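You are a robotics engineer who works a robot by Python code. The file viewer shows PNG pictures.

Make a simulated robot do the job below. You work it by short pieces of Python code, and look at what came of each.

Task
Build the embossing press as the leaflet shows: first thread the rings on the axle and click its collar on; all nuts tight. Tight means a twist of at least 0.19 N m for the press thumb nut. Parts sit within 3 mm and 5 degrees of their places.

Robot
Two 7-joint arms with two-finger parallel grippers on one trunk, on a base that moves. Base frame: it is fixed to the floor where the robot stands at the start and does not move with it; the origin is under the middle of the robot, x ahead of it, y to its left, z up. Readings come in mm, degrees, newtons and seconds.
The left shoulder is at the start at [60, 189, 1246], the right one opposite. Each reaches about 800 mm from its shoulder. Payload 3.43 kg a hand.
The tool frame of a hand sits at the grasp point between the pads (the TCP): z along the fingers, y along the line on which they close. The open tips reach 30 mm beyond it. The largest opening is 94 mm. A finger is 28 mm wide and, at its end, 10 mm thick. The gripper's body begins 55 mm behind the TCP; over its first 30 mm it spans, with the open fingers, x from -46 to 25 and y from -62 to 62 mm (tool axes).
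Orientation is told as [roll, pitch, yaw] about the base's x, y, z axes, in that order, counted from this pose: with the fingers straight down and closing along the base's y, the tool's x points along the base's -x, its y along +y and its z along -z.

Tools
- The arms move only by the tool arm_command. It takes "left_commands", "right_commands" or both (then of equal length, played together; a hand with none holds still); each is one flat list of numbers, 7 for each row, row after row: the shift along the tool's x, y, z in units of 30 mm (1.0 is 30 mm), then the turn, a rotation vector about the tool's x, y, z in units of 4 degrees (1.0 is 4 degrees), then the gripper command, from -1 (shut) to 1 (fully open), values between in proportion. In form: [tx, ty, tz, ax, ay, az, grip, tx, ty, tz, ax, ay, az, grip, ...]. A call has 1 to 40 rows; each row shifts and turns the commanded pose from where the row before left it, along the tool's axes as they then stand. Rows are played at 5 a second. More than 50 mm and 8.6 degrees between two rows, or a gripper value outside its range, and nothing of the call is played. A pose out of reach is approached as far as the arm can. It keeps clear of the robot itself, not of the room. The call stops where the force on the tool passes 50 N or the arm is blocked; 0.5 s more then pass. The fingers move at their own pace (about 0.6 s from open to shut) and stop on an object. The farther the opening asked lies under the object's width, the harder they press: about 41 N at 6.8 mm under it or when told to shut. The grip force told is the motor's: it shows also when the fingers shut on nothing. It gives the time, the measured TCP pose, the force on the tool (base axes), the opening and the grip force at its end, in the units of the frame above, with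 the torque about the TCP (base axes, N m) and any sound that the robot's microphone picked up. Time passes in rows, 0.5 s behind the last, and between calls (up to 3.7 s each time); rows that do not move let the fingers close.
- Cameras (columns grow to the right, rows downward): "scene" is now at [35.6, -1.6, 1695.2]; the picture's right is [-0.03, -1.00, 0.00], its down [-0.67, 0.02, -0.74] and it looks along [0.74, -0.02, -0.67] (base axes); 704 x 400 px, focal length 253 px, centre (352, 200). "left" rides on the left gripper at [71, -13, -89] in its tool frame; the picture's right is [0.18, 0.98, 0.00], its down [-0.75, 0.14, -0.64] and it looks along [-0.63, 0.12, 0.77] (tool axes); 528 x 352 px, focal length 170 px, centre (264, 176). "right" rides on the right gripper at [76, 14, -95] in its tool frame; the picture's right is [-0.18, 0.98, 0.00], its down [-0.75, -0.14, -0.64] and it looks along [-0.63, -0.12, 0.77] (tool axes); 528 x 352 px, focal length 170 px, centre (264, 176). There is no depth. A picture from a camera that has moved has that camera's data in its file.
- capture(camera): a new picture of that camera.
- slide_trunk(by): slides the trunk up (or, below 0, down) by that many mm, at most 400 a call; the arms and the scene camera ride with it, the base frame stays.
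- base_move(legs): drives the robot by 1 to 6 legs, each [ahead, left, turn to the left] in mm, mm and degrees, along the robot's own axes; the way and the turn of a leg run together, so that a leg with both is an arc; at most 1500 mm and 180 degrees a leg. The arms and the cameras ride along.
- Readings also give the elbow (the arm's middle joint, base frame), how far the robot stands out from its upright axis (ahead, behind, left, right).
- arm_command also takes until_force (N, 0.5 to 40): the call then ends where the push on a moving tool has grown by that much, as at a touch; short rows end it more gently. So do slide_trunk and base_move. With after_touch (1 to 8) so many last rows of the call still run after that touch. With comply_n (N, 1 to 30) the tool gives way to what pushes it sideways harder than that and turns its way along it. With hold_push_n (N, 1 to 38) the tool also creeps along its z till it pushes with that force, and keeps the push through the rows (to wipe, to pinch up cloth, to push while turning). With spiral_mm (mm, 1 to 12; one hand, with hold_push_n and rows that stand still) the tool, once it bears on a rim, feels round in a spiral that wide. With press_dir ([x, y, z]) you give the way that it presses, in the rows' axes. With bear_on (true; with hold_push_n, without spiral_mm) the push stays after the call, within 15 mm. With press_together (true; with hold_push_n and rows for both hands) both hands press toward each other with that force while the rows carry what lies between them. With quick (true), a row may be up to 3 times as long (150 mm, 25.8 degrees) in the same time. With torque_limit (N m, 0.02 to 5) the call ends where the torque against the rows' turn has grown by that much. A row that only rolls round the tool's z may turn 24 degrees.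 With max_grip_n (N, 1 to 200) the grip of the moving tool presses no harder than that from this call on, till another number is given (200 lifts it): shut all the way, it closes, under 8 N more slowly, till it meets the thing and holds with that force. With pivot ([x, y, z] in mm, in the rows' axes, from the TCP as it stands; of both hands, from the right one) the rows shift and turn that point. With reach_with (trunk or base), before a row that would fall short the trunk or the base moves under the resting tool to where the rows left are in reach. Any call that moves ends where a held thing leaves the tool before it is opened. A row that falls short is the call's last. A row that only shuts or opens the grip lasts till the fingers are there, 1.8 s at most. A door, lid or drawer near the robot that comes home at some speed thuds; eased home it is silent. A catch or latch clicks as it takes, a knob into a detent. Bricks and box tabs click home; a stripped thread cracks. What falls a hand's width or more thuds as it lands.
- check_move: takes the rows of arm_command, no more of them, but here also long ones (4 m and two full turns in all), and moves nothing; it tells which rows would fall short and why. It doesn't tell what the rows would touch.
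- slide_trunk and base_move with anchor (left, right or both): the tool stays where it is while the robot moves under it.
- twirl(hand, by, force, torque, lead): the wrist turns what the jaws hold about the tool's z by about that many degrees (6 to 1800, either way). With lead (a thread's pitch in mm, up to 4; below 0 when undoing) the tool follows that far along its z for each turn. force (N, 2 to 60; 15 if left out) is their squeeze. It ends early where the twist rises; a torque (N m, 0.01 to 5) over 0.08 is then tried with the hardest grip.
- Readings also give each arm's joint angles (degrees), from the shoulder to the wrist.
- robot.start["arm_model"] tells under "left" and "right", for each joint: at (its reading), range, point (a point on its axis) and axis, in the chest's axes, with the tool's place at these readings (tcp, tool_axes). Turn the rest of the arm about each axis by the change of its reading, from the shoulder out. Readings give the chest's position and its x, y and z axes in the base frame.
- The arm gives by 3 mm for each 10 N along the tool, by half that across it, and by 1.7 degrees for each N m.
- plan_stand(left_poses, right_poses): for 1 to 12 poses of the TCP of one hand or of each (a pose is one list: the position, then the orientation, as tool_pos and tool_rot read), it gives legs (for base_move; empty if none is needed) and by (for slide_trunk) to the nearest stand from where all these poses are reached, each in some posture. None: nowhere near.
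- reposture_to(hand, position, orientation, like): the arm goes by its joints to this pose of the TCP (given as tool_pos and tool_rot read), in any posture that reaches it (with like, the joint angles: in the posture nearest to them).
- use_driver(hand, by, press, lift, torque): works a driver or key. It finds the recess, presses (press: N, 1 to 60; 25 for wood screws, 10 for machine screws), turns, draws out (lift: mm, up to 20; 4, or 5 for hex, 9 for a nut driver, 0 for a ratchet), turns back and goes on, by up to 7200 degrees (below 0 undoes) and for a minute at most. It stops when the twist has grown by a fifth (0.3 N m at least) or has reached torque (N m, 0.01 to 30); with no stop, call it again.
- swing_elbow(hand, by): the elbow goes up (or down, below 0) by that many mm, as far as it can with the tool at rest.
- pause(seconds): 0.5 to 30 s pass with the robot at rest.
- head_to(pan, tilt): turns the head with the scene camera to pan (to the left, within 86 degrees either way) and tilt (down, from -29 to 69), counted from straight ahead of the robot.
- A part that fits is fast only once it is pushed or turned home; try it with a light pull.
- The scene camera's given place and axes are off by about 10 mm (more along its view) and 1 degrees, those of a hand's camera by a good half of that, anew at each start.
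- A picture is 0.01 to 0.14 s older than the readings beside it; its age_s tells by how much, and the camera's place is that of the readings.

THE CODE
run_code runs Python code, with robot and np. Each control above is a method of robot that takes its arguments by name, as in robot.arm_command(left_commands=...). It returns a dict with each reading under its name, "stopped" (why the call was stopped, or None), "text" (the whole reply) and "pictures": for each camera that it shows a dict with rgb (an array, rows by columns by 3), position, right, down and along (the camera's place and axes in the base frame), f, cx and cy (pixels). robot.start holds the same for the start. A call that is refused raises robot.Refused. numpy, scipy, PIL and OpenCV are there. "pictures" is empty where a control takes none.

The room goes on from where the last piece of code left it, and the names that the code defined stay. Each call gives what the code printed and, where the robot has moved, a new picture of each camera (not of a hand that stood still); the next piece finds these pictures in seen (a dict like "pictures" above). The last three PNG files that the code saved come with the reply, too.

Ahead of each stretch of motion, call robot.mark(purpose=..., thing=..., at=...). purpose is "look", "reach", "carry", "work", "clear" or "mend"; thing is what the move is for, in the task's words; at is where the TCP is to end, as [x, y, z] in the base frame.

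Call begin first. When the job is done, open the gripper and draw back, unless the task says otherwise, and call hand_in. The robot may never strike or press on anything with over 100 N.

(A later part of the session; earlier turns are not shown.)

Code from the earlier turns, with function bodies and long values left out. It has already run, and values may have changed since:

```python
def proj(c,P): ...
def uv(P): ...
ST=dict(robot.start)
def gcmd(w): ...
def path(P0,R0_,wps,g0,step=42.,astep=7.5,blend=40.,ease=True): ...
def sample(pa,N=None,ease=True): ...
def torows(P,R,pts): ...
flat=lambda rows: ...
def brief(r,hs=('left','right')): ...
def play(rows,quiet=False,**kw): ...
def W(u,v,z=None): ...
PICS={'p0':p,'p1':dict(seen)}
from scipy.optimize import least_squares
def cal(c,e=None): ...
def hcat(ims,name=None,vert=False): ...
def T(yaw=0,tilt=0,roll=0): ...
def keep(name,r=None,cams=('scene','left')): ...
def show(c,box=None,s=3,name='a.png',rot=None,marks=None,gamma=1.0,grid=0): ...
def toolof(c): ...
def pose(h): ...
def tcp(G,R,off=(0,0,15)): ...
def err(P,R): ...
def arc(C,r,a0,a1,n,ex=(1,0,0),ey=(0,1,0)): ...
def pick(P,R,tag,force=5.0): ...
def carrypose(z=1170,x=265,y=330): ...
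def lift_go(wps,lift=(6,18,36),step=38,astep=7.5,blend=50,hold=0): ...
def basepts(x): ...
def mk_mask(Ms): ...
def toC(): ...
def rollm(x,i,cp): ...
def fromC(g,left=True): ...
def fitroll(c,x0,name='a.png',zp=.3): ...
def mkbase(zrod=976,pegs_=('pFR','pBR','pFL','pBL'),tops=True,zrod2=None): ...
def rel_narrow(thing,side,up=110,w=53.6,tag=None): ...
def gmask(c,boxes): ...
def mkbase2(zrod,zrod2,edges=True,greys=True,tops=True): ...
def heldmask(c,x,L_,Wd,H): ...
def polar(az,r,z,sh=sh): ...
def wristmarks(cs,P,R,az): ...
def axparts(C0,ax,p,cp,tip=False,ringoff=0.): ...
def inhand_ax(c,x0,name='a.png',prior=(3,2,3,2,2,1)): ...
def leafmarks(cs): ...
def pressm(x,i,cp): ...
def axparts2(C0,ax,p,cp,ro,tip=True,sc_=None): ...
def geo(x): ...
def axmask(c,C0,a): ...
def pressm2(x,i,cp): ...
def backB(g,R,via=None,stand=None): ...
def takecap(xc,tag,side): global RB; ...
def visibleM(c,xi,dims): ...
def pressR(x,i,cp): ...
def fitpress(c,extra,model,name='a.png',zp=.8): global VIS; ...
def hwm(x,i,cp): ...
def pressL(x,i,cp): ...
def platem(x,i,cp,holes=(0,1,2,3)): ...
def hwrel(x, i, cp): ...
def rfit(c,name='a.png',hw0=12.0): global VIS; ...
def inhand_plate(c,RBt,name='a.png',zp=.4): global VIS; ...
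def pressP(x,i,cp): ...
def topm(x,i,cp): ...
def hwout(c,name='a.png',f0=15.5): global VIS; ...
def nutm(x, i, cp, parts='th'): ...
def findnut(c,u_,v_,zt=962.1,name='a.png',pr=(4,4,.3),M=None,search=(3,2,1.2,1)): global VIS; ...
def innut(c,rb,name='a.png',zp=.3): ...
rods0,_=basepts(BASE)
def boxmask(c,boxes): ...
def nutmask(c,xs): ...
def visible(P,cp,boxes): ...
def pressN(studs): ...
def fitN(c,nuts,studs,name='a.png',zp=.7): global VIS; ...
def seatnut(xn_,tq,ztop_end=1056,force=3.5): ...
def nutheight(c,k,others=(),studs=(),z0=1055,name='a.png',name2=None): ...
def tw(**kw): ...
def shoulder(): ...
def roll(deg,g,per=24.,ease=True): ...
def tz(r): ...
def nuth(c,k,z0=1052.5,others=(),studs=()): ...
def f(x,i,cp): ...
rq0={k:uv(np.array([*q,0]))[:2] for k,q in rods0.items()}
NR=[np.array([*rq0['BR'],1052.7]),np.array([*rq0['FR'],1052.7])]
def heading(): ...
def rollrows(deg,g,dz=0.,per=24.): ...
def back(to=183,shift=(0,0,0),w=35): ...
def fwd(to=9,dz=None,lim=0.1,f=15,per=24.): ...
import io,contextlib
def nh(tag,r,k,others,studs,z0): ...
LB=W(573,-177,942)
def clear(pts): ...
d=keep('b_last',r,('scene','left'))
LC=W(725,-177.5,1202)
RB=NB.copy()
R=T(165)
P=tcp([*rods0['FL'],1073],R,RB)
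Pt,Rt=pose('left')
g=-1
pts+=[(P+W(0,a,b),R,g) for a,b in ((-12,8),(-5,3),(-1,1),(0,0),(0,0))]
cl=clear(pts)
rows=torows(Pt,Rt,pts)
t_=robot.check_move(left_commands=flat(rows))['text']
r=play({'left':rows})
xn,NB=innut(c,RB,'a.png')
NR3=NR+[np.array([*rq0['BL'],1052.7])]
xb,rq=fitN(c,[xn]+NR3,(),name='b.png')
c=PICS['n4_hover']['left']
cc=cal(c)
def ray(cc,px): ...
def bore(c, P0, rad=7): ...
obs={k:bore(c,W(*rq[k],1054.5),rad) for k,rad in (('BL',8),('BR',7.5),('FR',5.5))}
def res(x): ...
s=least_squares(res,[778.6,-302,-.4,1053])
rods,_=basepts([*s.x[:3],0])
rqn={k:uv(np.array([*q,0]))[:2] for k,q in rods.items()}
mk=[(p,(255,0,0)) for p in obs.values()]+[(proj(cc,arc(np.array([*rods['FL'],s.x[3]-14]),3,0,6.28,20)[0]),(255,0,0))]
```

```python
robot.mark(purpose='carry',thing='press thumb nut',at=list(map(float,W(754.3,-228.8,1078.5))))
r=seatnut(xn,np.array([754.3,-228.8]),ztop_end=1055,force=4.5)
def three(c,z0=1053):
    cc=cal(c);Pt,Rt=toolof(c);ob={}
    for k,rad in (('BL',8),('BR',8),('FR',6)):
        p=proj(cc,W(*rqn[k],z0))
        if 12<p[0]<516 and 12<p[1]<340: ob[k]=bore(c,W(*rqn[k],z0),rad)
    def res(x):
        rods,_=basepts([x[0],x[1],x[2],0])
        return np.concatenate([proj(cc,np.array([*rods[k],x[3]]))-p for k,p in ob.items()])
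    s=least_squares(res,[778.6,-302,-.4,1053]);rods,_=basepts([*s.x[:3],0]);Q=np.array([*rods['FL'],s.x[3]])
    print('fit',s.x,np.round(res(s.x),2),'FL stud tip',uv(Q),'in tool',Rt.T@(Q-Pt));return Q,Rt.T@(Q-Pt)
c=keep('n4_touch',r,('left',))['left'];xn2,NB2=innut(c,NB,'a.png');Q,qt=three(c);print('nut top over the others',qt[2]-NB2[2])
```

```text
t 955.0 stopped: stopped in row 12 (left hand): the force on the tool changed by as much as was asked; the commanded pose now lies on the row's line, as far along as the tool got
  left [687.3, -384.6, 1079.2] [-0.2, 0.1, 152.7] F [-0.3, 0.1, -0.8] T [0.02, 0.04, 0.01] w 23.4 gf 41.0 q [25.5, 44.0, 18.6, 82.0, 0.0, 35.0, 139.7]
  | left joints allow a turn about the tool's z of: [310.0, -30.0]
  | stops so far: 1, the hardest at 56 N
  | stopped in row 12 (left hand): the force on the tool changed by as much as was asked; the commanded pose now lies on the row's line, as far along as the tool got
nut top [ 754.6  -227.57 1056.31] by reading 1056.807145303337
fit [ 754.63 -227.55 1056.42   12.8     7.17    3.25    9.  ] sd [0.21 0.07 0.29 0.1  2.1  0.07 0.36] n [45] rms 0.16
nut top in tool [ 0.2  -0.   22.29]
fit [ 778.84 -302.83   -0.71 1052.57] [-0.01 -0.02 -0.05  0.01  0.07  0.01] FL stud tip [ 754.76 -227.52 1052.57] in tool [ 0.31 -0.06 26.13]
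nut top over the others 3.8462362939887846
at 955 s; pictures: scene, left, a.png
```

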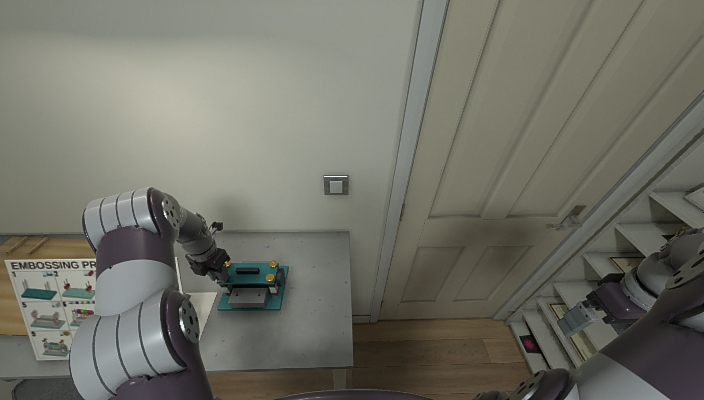

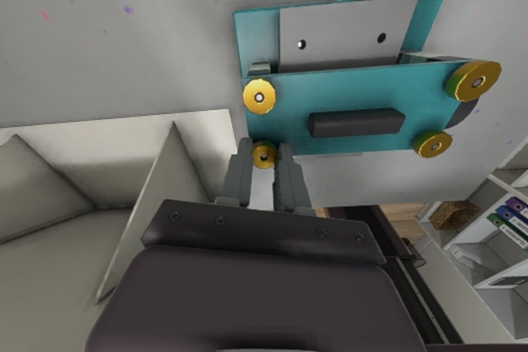

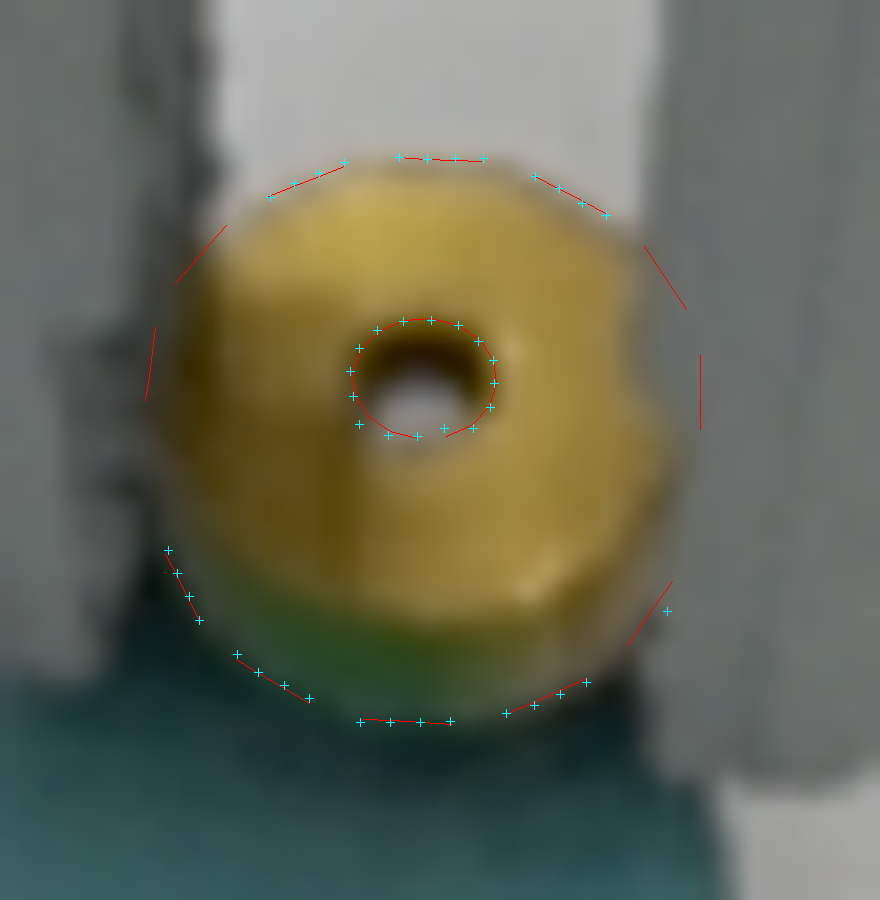

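```python
Pt,Rt=pose('left')
cl=clear([(Pt,T(h_),0) for h_ in range(6,190,6)]);print(cl);assert min(cl)>=7
robot.mark(purpose='work',thing='press thumb nut',at=list(map(float,W(754.5,-227.7,1074.5))))
deg=heading()-6
r=play({'left':rollrows(deg,-1,dz=0.9+deg/360)},torque_limit=0.15);print(heading())
def nh4(tag,r):
    c=keep(tag,r,('left',))['left']
    with contextlib.redirect_stdout(io.StringIO()):
        Q,qt=three(c);x=findnut(c,*uv(Q)[:2],Q[2]+2,None,(3,3,.05),search=(3,2,1.2,1))
    cc=cal(c);P0=W(*x[:3]);d=P0-cc['position'];d/=-d[2];t=((Q[:2]-P0[:2])@d[:2])/(d[:2]@d[:2]);P1=P0+t*d
    print('   ',tag,'over the others',round(P1[2]-Q[2],2),'stud tip in tool',qt);return P1[2]-Q[2],qt
if not r['stopped']:
    r=back(to=186,shift=(0,0,-1.0));brief(r,('left',));h_,qt=nh4('n4_b1',r)
    r=fwd(to=6,dz=0.8)
c=keep('n4_s2',r,('left',))['left']
```

```text
[11, 11, 14, 18, 17, 16, 17, 18, 14, 11, 11, 13, 17, 16, 12, 10, 11, 14, 18, 17, 16, 17, 18, 14, 11, 10, 12, 16, 17, 13, 11]
t 956.9 stopped: None
  left [688.1, -384.8, 1077.7] [0.0, 0.0, -6.6] F [-0.5, 3.0, 2.9] T [-0.01, 0.04, -0.01] w 23.4 gf 40.9 q [25.4, 43.8, 19.8, 80.7, 0.0, 35.7, -19.5]
  | left joints allow a turn about the tool's z of: [150.0, -190.0]
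  | stops so far: 1, the hardest at 56 N
5.832234184545584
t 960.0 stopped: None
  left [686.0, -384.9, 1075.9] [0.0, 0.1, 173.9] F [-0.3, 0.5, 0.9] T [0.04, 0.04, 0.02] w 34.6 gf 0.0 q [25.4, 43.2, 21.3, 80.0, 0.2, 35.4, 160.7]
  | left joints allow a turn about the tool's z of: [330.0, -10.0]
  | stops so far: 1, the hardest at 56 N
    n4_b1 over the others -1.22 stud tip in tool [ 2.82 -3.31 14.33]
t 963.2 turned 180.7 stop None | z [685.9, -384.4, 1075.7] F [-1.0, 0.3, 0.4] T [0.03, 0.0, -0.02] w 23.9 12.3
at 963 s; pictures: scene, left
```

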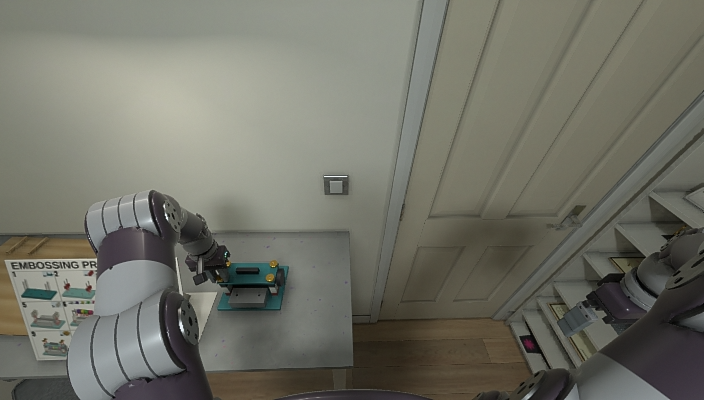

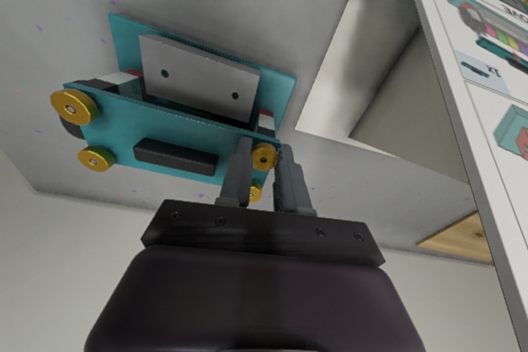

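```python
c=PICS['n4_b1']['left'];cc=cal(c)
mk=[(proj(cc,W(*rqn[k],1053)),(255,0,0)) for k in rqn]
a=show(c,s=2,name=None,marks=mk)
c2=PICS['n4_s2']['left'];cc2=cal(c2);Lp=np.array([LB+(LC-LB)*t for t in np.linspace(0,1,30)]);Lp=Lp[(Lp-cc2['position'])@cc2['along']>10]
b=show(c2,s=2,name=None,marks=[(proj(cc2,Lp),(255,0,0))]+[(proj(cc2,W(*rqn[k],1053)),(255,0,0)) for k in rqn])
hcat([a,b],'a.png',vert=True)
three(c)
```

```text
fit [ 777.98 -299.78   -2.37 1061.86] [ 0.25  0.24  0.58 -1.03 -1.08  0.87] FL stud tip [ 756.11 -223.81 1061.86] in tool [ 2.82 -3.31 14.33]
at 963 s; pictures: a.png
```

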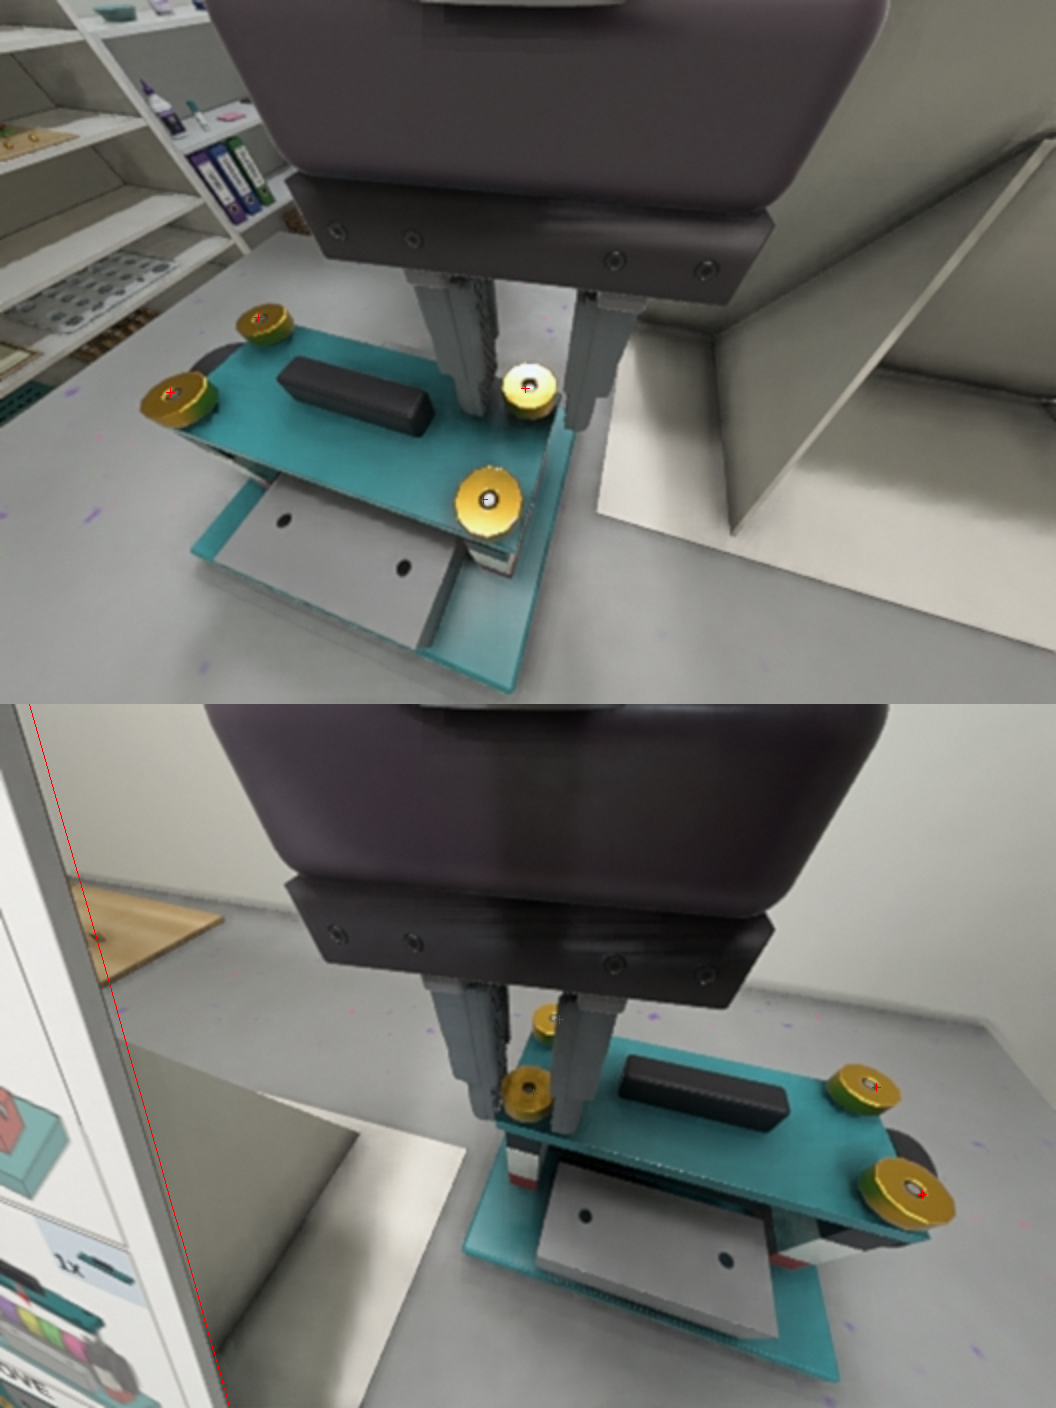

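```python
robot.mark(purpose='work',thing='press thumb nut',at=list(map(float,W(754.5,-227.7,1073.5))))
tags=['n4_b1']
for i in range(2,7):
    r=back(to=186,shift=(0,0,0.2));keep('n4_b%d'%i,r,('left',));tags.append('n4_b%d'%i)
    if r['stopped']: print(r['stopped']);break
    r=fwd(to=6,dz=0.5)
    if r['stopped'] or tz(r)>0.08: break
c=keep('n4_s7',r,('left',))['left']
hcat([show(PICS[k]['left'],(246,138,282,174),s=6.5,name=None) for k in tags],'a.png')
```

```text
t 969.2 turned 181.1 stop None | z [687.5, -385.7, 1074.9] F [2.8, 1.1, 0.3] T [0.0, 0.0, 0.01] w 23.8 12.5
t 975.1 turned 180.6 stop None | z [686.3, -384.8, 1074.3] F [-0.6, 2.2, -0.8] T [0.02, 0.02, 0.03] w 23.6 12.3
t 981.3 turned 180.7 stop None | z [686.0, -384.0, 1073.7] F [0.2, 0.4, -0.6] T [0.0, 0.0, 0.06] w 23.8 12.7
t 987.4 turned 180.5 stop None | z [687.2, -384.6, 1073.0] F [0.7, 2.6, 0.4] T [0.05, -0.01, 0.04] w 23.4 12.0
t 993.2 turned 180.6 stop None | z [687.4, -384.5, 1071.6] F [-1.0, 0.1, 0.9] T [0.01, 0.04, 0.05] w 23.0 12.4
at 993 s; pictures: scene, left, a.png
```

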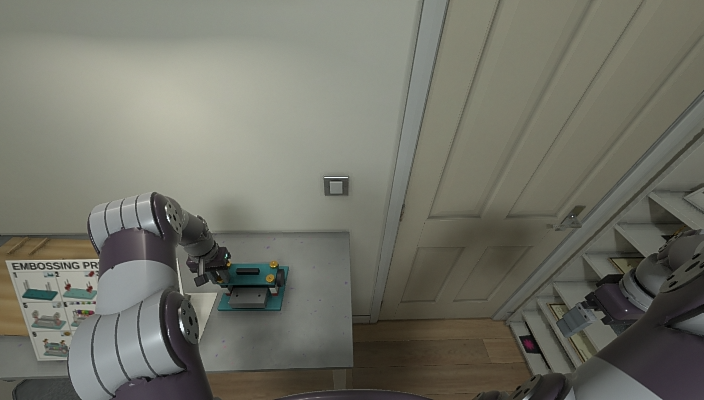

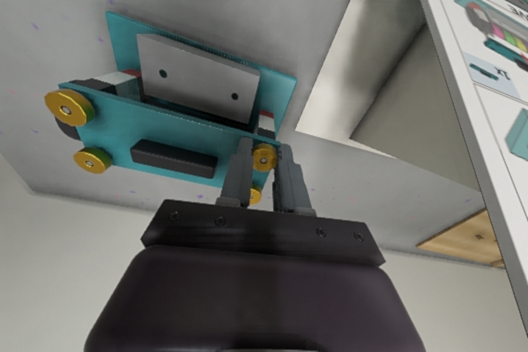

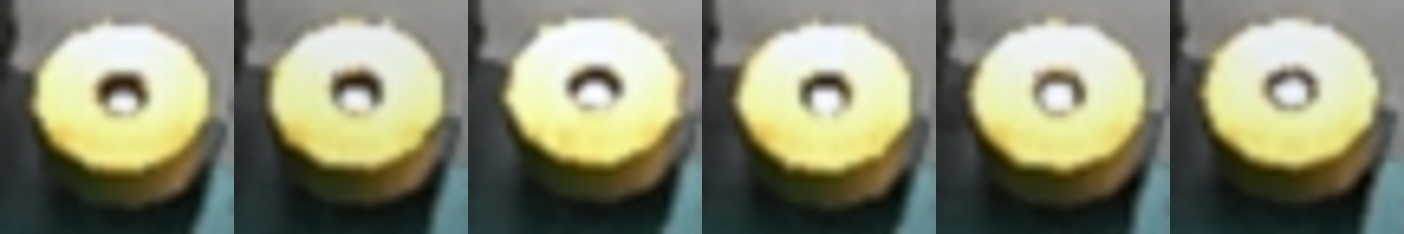

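```python
r=back(to=186,shift=(0,0,2.0));keep('n4_b7',r,('left',));brief(r,('left',))
r=fwd(to=6,dz=0.5,per=12.,lim=0.1,f=18);print(heading())
c=keep('n4_s8',r,('left',))['left']
hcat([show(PICS[k]['left'],(240,132,288,180),s=8,name=None) for k in ('n4_b6','n4_b7','n4_s8')],'a.png')
```

```text
t 995.9 stopped: None
  left [686.3, -384.4, 1073.0] [0.0, 0.0, 173.9] F [0.3, -0.2, -0.2] T [-0.01, 0.02, 0.03] w 35.0 gf 0.0 q [25.4, 42.7, 24.1, 77.7, 0.0, 35.5, 161.0]
  | left joints allow a turn about the tool's z of: [330.0, -10.0]
  | stops so far: 1, the hardest at 56 N
t 1000.5 turned 180.9 stop None | z [687.7, -385.9, 1072.5] F [-2.5, 1.3, -0.4] T [0.02, 0.05, 0.02] w 22.7 16.5
5.513910437385562
at 1000 s; pictures: scene, a.png
```

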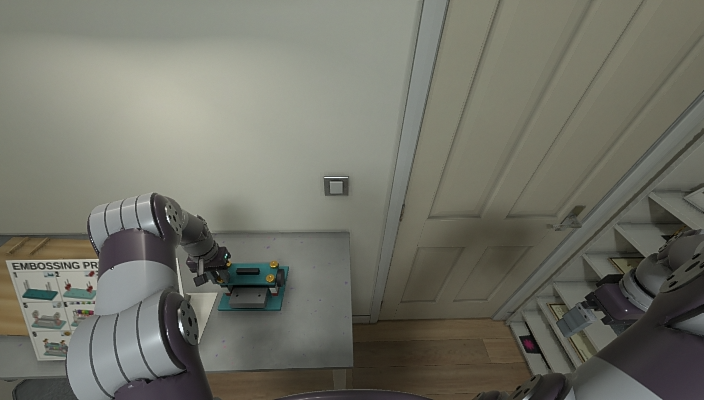

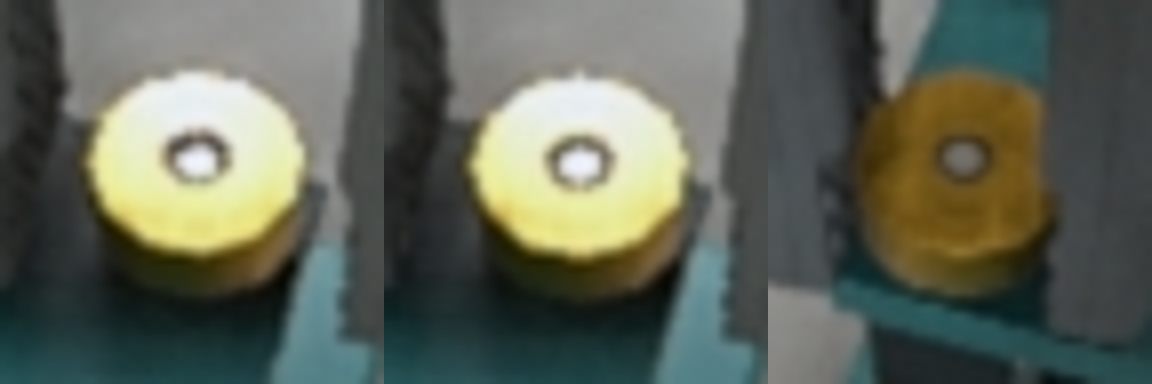

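```python
r=back(to=186,shift=(0,0,0.8));keep('n4_b8',r,('left',))
r=fwd(to=6,dz=0.5,per=10.,lim=0.1,f=18);print(heading())
c=keep('n4_s9',r,('left',))['left']
hcat([show(PICS[k]['left'],(240,132,288,180),s=8,name=None) for k in ('n4_b7','n4_b8','n4_s9')],'a.png')
```

```text
t 1004.9 turned 18.3 stop stopped in row 5 (left hand): the torque grew by the amount asked; the commanded pose is now the measured one | z [687.6, -385.3, 1075.4] F [0.2, -0.7, 0.0] T [0.05, 0.0, -0.13] w 22.6 15.0
168.10791683802654
at 1005 s; pictures: scene, left, a.png
```

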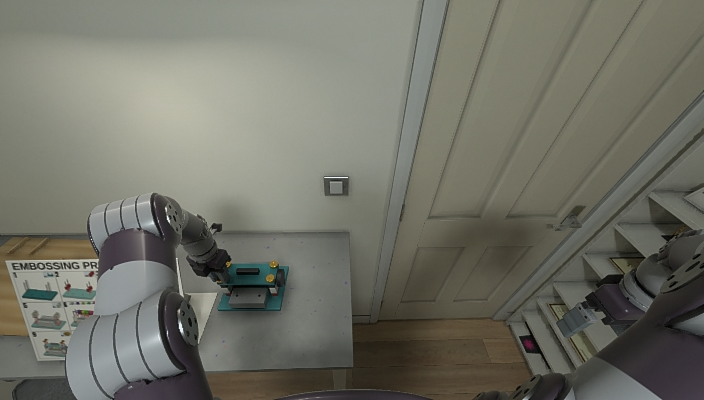

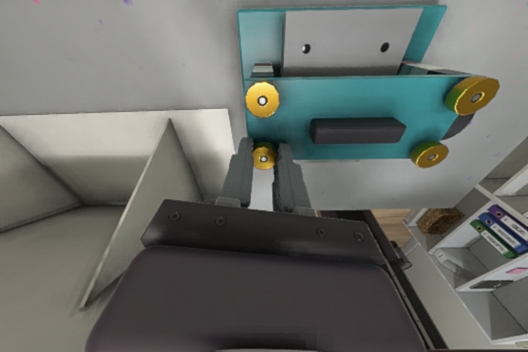

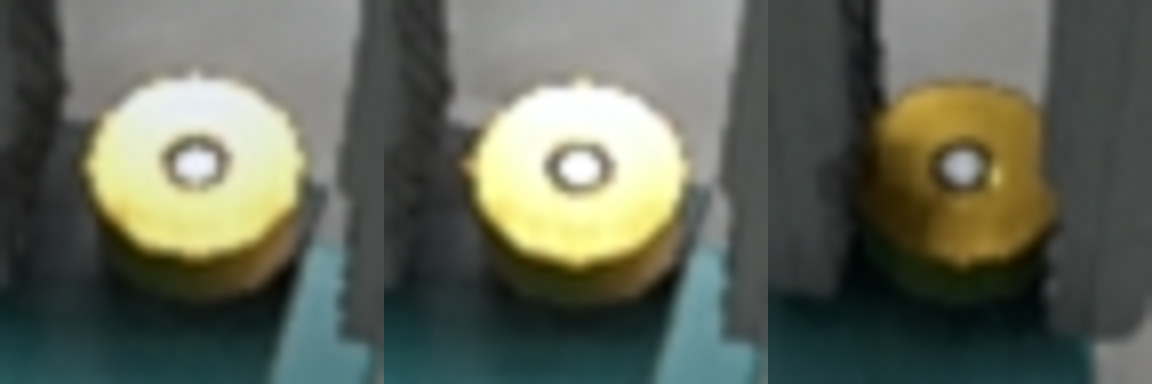

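```python
r=play({'left':[[0,0,0,0,0,0,-1]]*2},max_grip_n=200)
b0=tz(r);lim=float(np.clip(0.33-b0,0.24,0.55));print('rest',b0,'limit',lim)
h0=heading()
r=play({'left':roll(60,-1,per=2.,ease=False)},torque_limit=lim);print('turned',h0-heading())
print([l for l in r['text'].split('\n') if not l.startswith(('left_','right_'))])
c=keep('n4_tight',r,('left',))['left']
hcat([show(PICS[k]['left'],(240,132,288,180),s=8,name=None) for k in ('n4_s9','n4_tight')],'a.png')
```

```text
t 1005.8 stopped: None
  left [687.6, -385.3, 1075.4] [0.2, 0.0, 156.1] F [0.7, 0.9, -0.5] T [0.04, 0.03, -0.05] w 22.0 gf 39.2 q [25.4, 42.1, 25.3, 76.5, 0.2, 36.0, 143.0]
  | left joints allow a turn about the tool's z of: [310.0, -30.0]
  | stops so far: 1, the hardest at 56 N
rest -0.05 limit 0.38
t 1010.6 stopped: stopped in row 10 (left hand): the torque grew by the amount asked; the commanded pose is now the measured one
  left [687.4, -385.4, 1075.4] [0.0, 0.3, 137.6] F [0.3, 0.7, 0.2] T [0.08, -0.19, 0.0] w 22.0 gf 39.3 q [25.5, 41.9, 25.5, 76.7, 0.4, 35.7, 124.2]
  | left joints allow a turn about the tool's z of: [290.0, -40.0]
  | stops so far: 1, the hardest at 56 N
  | stopped in row 10 (left hand): the torque grew by the amount asked; the commanded pose is now the measured one
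turned 18.631204345860993
['t: 1010.6', "left joints allow a turn about the tool's z of: [290.0, -40.0]", 'trunk travel left (down, up): [-904.0, 86.0]', 'robot x, y, heading: [143.9, -655.3, -12.6]', 'stands out: [570.0, 263.0, 437.0, 531.0]', 'chest position: [147.4, -657.2, 1331.2]', 'chest axes: [[0.9762, -0.2168, -0.0012], [0.2168, 0.9762, 0.0], [0.0012, -0.0003, 1.0]]', 'head pan, tilt: [-1.5, 42.0]', 'stops so far: 1, the hardest at 56 N', 'stopped in row 10 (left hand): the torque grew by the amount asked; the commanded pose is now the measured one']
at 1011 s; pictures: scene, left, a.png
```

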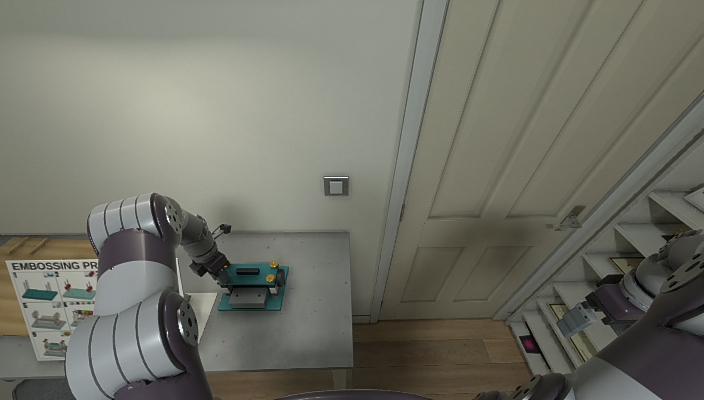

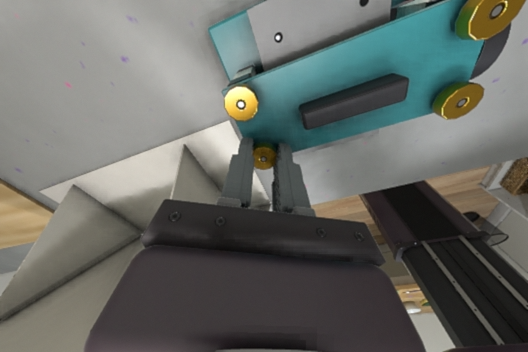

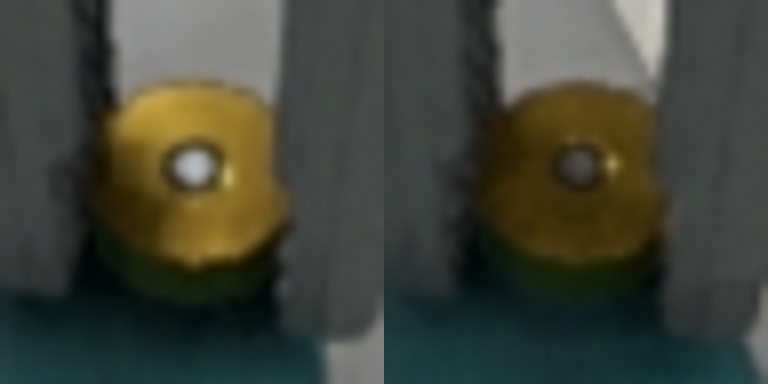

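```python
Pt,Rt=pose('left');g=gcmd(37)
PF=W(625,-320,1105);RF=T(0,20)
robot.mark(purpose='clear',thing='embossing press',at=list(map(float,PF)))
pts=[(Pt,Rt,g),(Pt+W(0,0,5),Rt,g),(Pt+W(0,-1,13),Rt,g),(Pt+W(0,-8,21),Rt,g)]
pts+=sample(path(pts[-1][0],Rt,[(W(750,-290,1125),T(125),gcmd(50)),(W(690,-320,1130),T(60,8),1.0),(PF,RF,1.0)],g,step=36,astep=8,blend=40))
pts+=pts[-1:]
cl=clear(pts);print(cl);assert min(cl)>=10
rows=torows(Pt,Rt,pts);t_=robot.check_move(left_commands=flat(rows))['text'];print(t_,len(rows));assert t_.startswith('every')
r=play({'left':rows});d=keep('final',r)
show(d['left'],(170,70,360,210),s=7,name='a.png',gamma=0.8)
show(d['scene'],(0,220,380,380),s=3.6,name='b.png',gamma=0.9)
```

```text
[14, 11, 9, 13, 22, 38, 50, 61, 67, 74, 81, 86, 90, 93, 95, 97, 100, 103, 105, 104, 104, 105, 107, 109, 110, 110]
Traceback (most recent call last):
  File "code212", line 7, in <module>
    cl=clear(pts);print(cl);assert min(cl)>=10
                                   ^^^^^^^^^^^
AssertionError
at 1011 s; pictures: none, as the robot has not moved
```

```python
Pt,Rt=pose('left');g=gcmd(37)
PF=W(625,-320,1105);RF=T(0,20)
robot.mark(purpose='clear',thing='embossing press',at=list(map(float,PF)))
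pts=[(Pt,Rt,g),(Pt+W(0,0,4),T(144),g),(Pt+W(0,-1,12),T(136),g),(Pt+W(0,-9,20),T(128),g)]
pts+=sample(path(pts[-1][0],T(128),[(W(748,-290,1125),T(100),gcmd(50)),(W(690,-320,1130),T(50,8),1.0),(PF,RF,1.0)],g,step=36,astep=8,blend=40))
pts+=pts[-1:]
cl=clear(pts);print(cl);assert min(cl)>=10
rows=torows(Pt,Rt,pts);t_=robot.check_move(left_commands=flat(rows))['text'];print(t_,len(rows));assert t_.startswith('every')
r=play({'left':rows});d=keep('final',r)
show(d['left'],(170,70,360,210),s=7,name='a.png',gamma=0.8)
show(d['scene'],(0,220,380,380),s=3.6,name='b.png',gamma=0.9)
```

```text
[14, 15, 17, 23, 29, 43, 54, 64, 72, 76, 79, 84, 88, 93, 98, 102, 105, 105, 105, 107, 109, 110, 110]
every row is in reach 23
t 1016.4 stopped: None
  left [541.1, -447.8, 1105.3] [-0.1, -20.2, -12.1] F [-0.1, -1.4, 0.0] T [-0.02, 0.02, -0.01] w 93.8 gf 0.0 q [25.9, 8.2, 42.3, 122.8, -37.1, -14.4, 12.1]
  | left joints allow a turn about the tool's z of: [260.0, -170.0]
  | stops so far: 1, the hardest at 56 N
at 1016 s; pictures: scene, left, a.png, b.png
```

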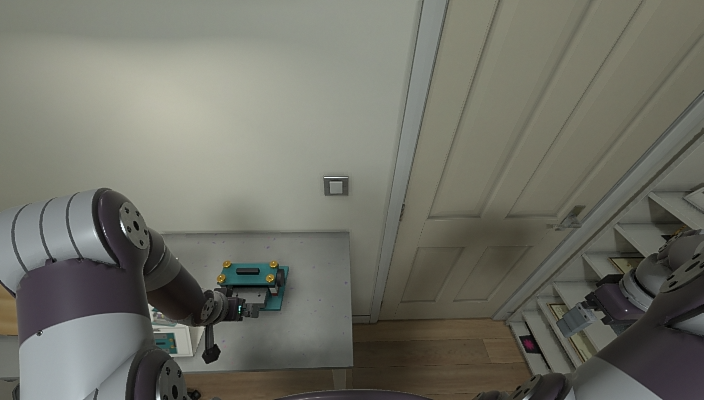

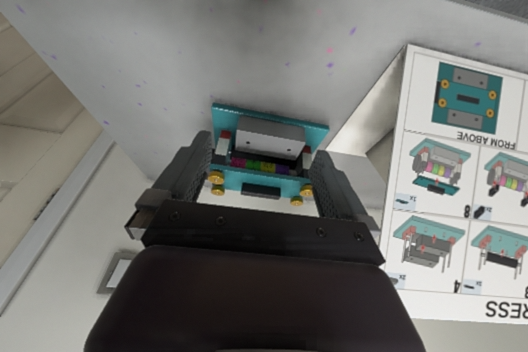

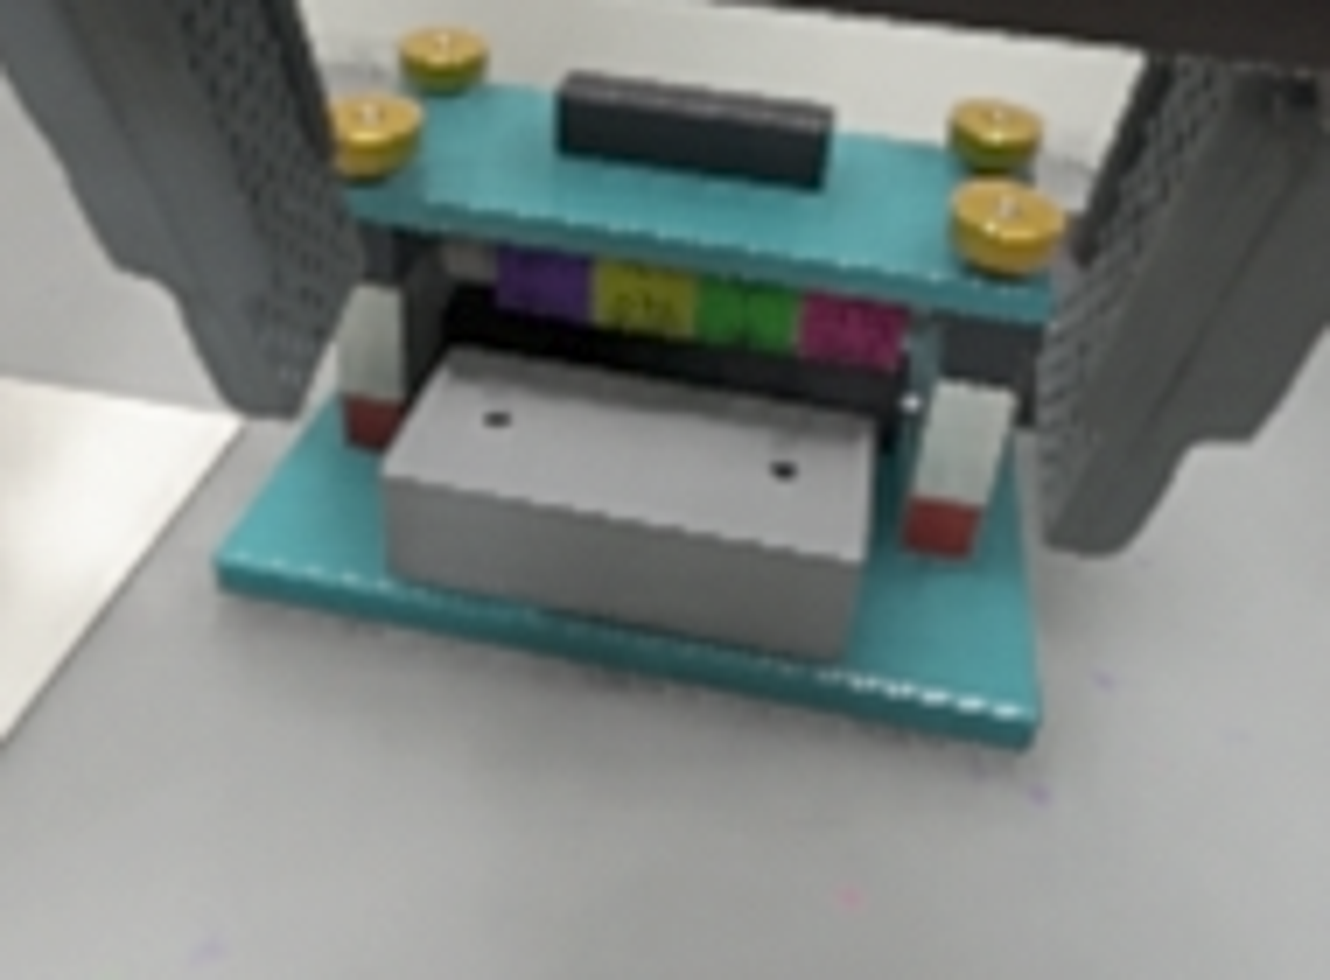

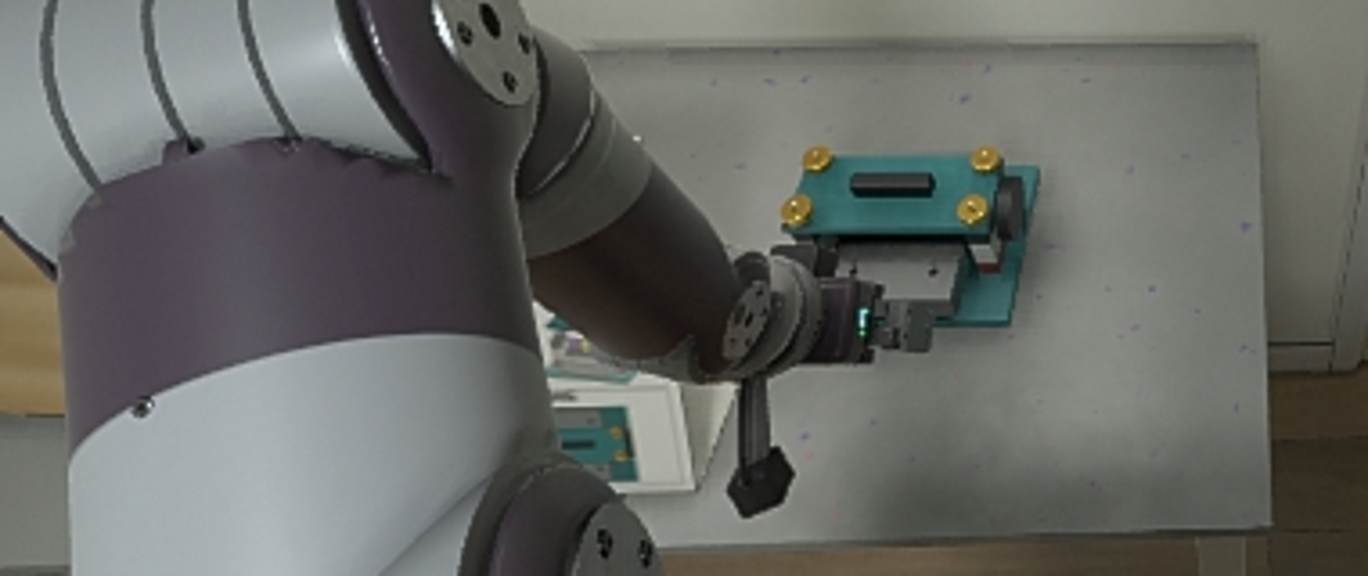

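```python
c=PICS['final']['left'];cc=cal(c)
rods,_=basepts([778.6,-302.3,-0.6,0])
mk=[]
for k,q in rods.items():
    mk.append((proj(cc,arc(np.array([*q,1052.8]),12.4,0,6.28,30)[0]),(255,0,0)))
a_=np.radians(-0.6)
def rect(du,dv,z):
    return np.array([W(778.6+x*np.cos(a_)-y*np.sin(a_),-302.3+x*np.sin(a_)+y*np.cos(a_),z) for x,y in ((-du,-dv),(-du,dv),(du,dv),(du,-dv),(-du,-dv))])
mk.append((proj(cc,rect(35.8,87.8,1037.5)),(255,255,0)))
a=show(c,(200,145,330,215),s=10,name=None,marks=mk,gamma=0.8)
Lp=np.array([LB+(LC-LB)*t for t in np.linspace(0,1,30)]);Lp=Lp[(Lp-cc['position'])@cc['along']>10]
b=show(c,(330,30,528,330),s=2.33,name=None,marks=[(proj(cc,Lp),(255,0,0))])
hcat([a,b],'a.png')
print(ST['left_grip_width'],ST['right_grip_width'],uv(np.array(ST['left_tool_pos'])),ST['left_ft_force'])
```

```text
93.8 93.9 [ 625.2  -320.07 1105.3 ] [-0.1, -1.4, 0.0]
at 1016 s; pictures: a.png
```

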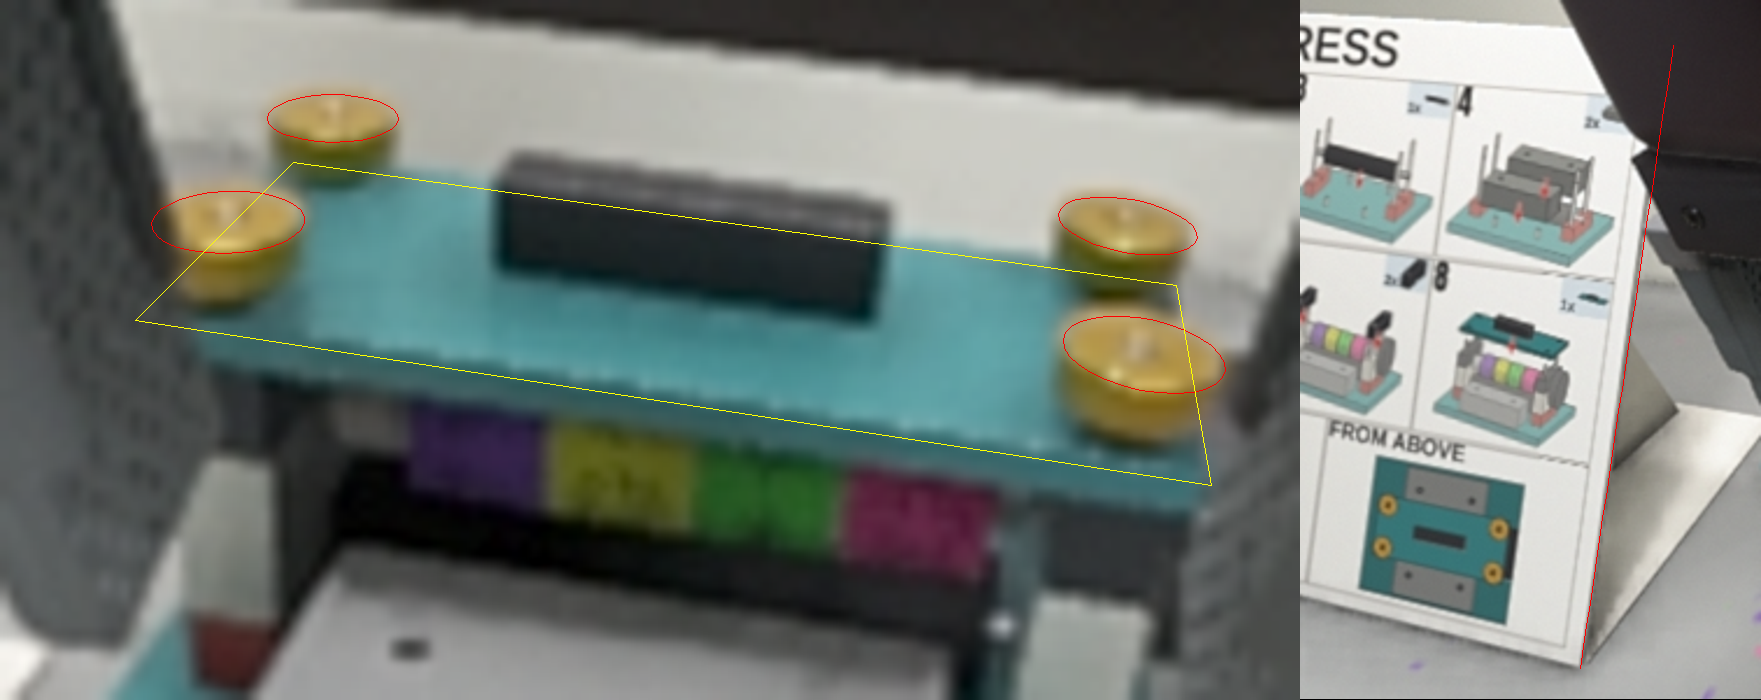

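Request:
hand_in()

```text
Handed in.
```

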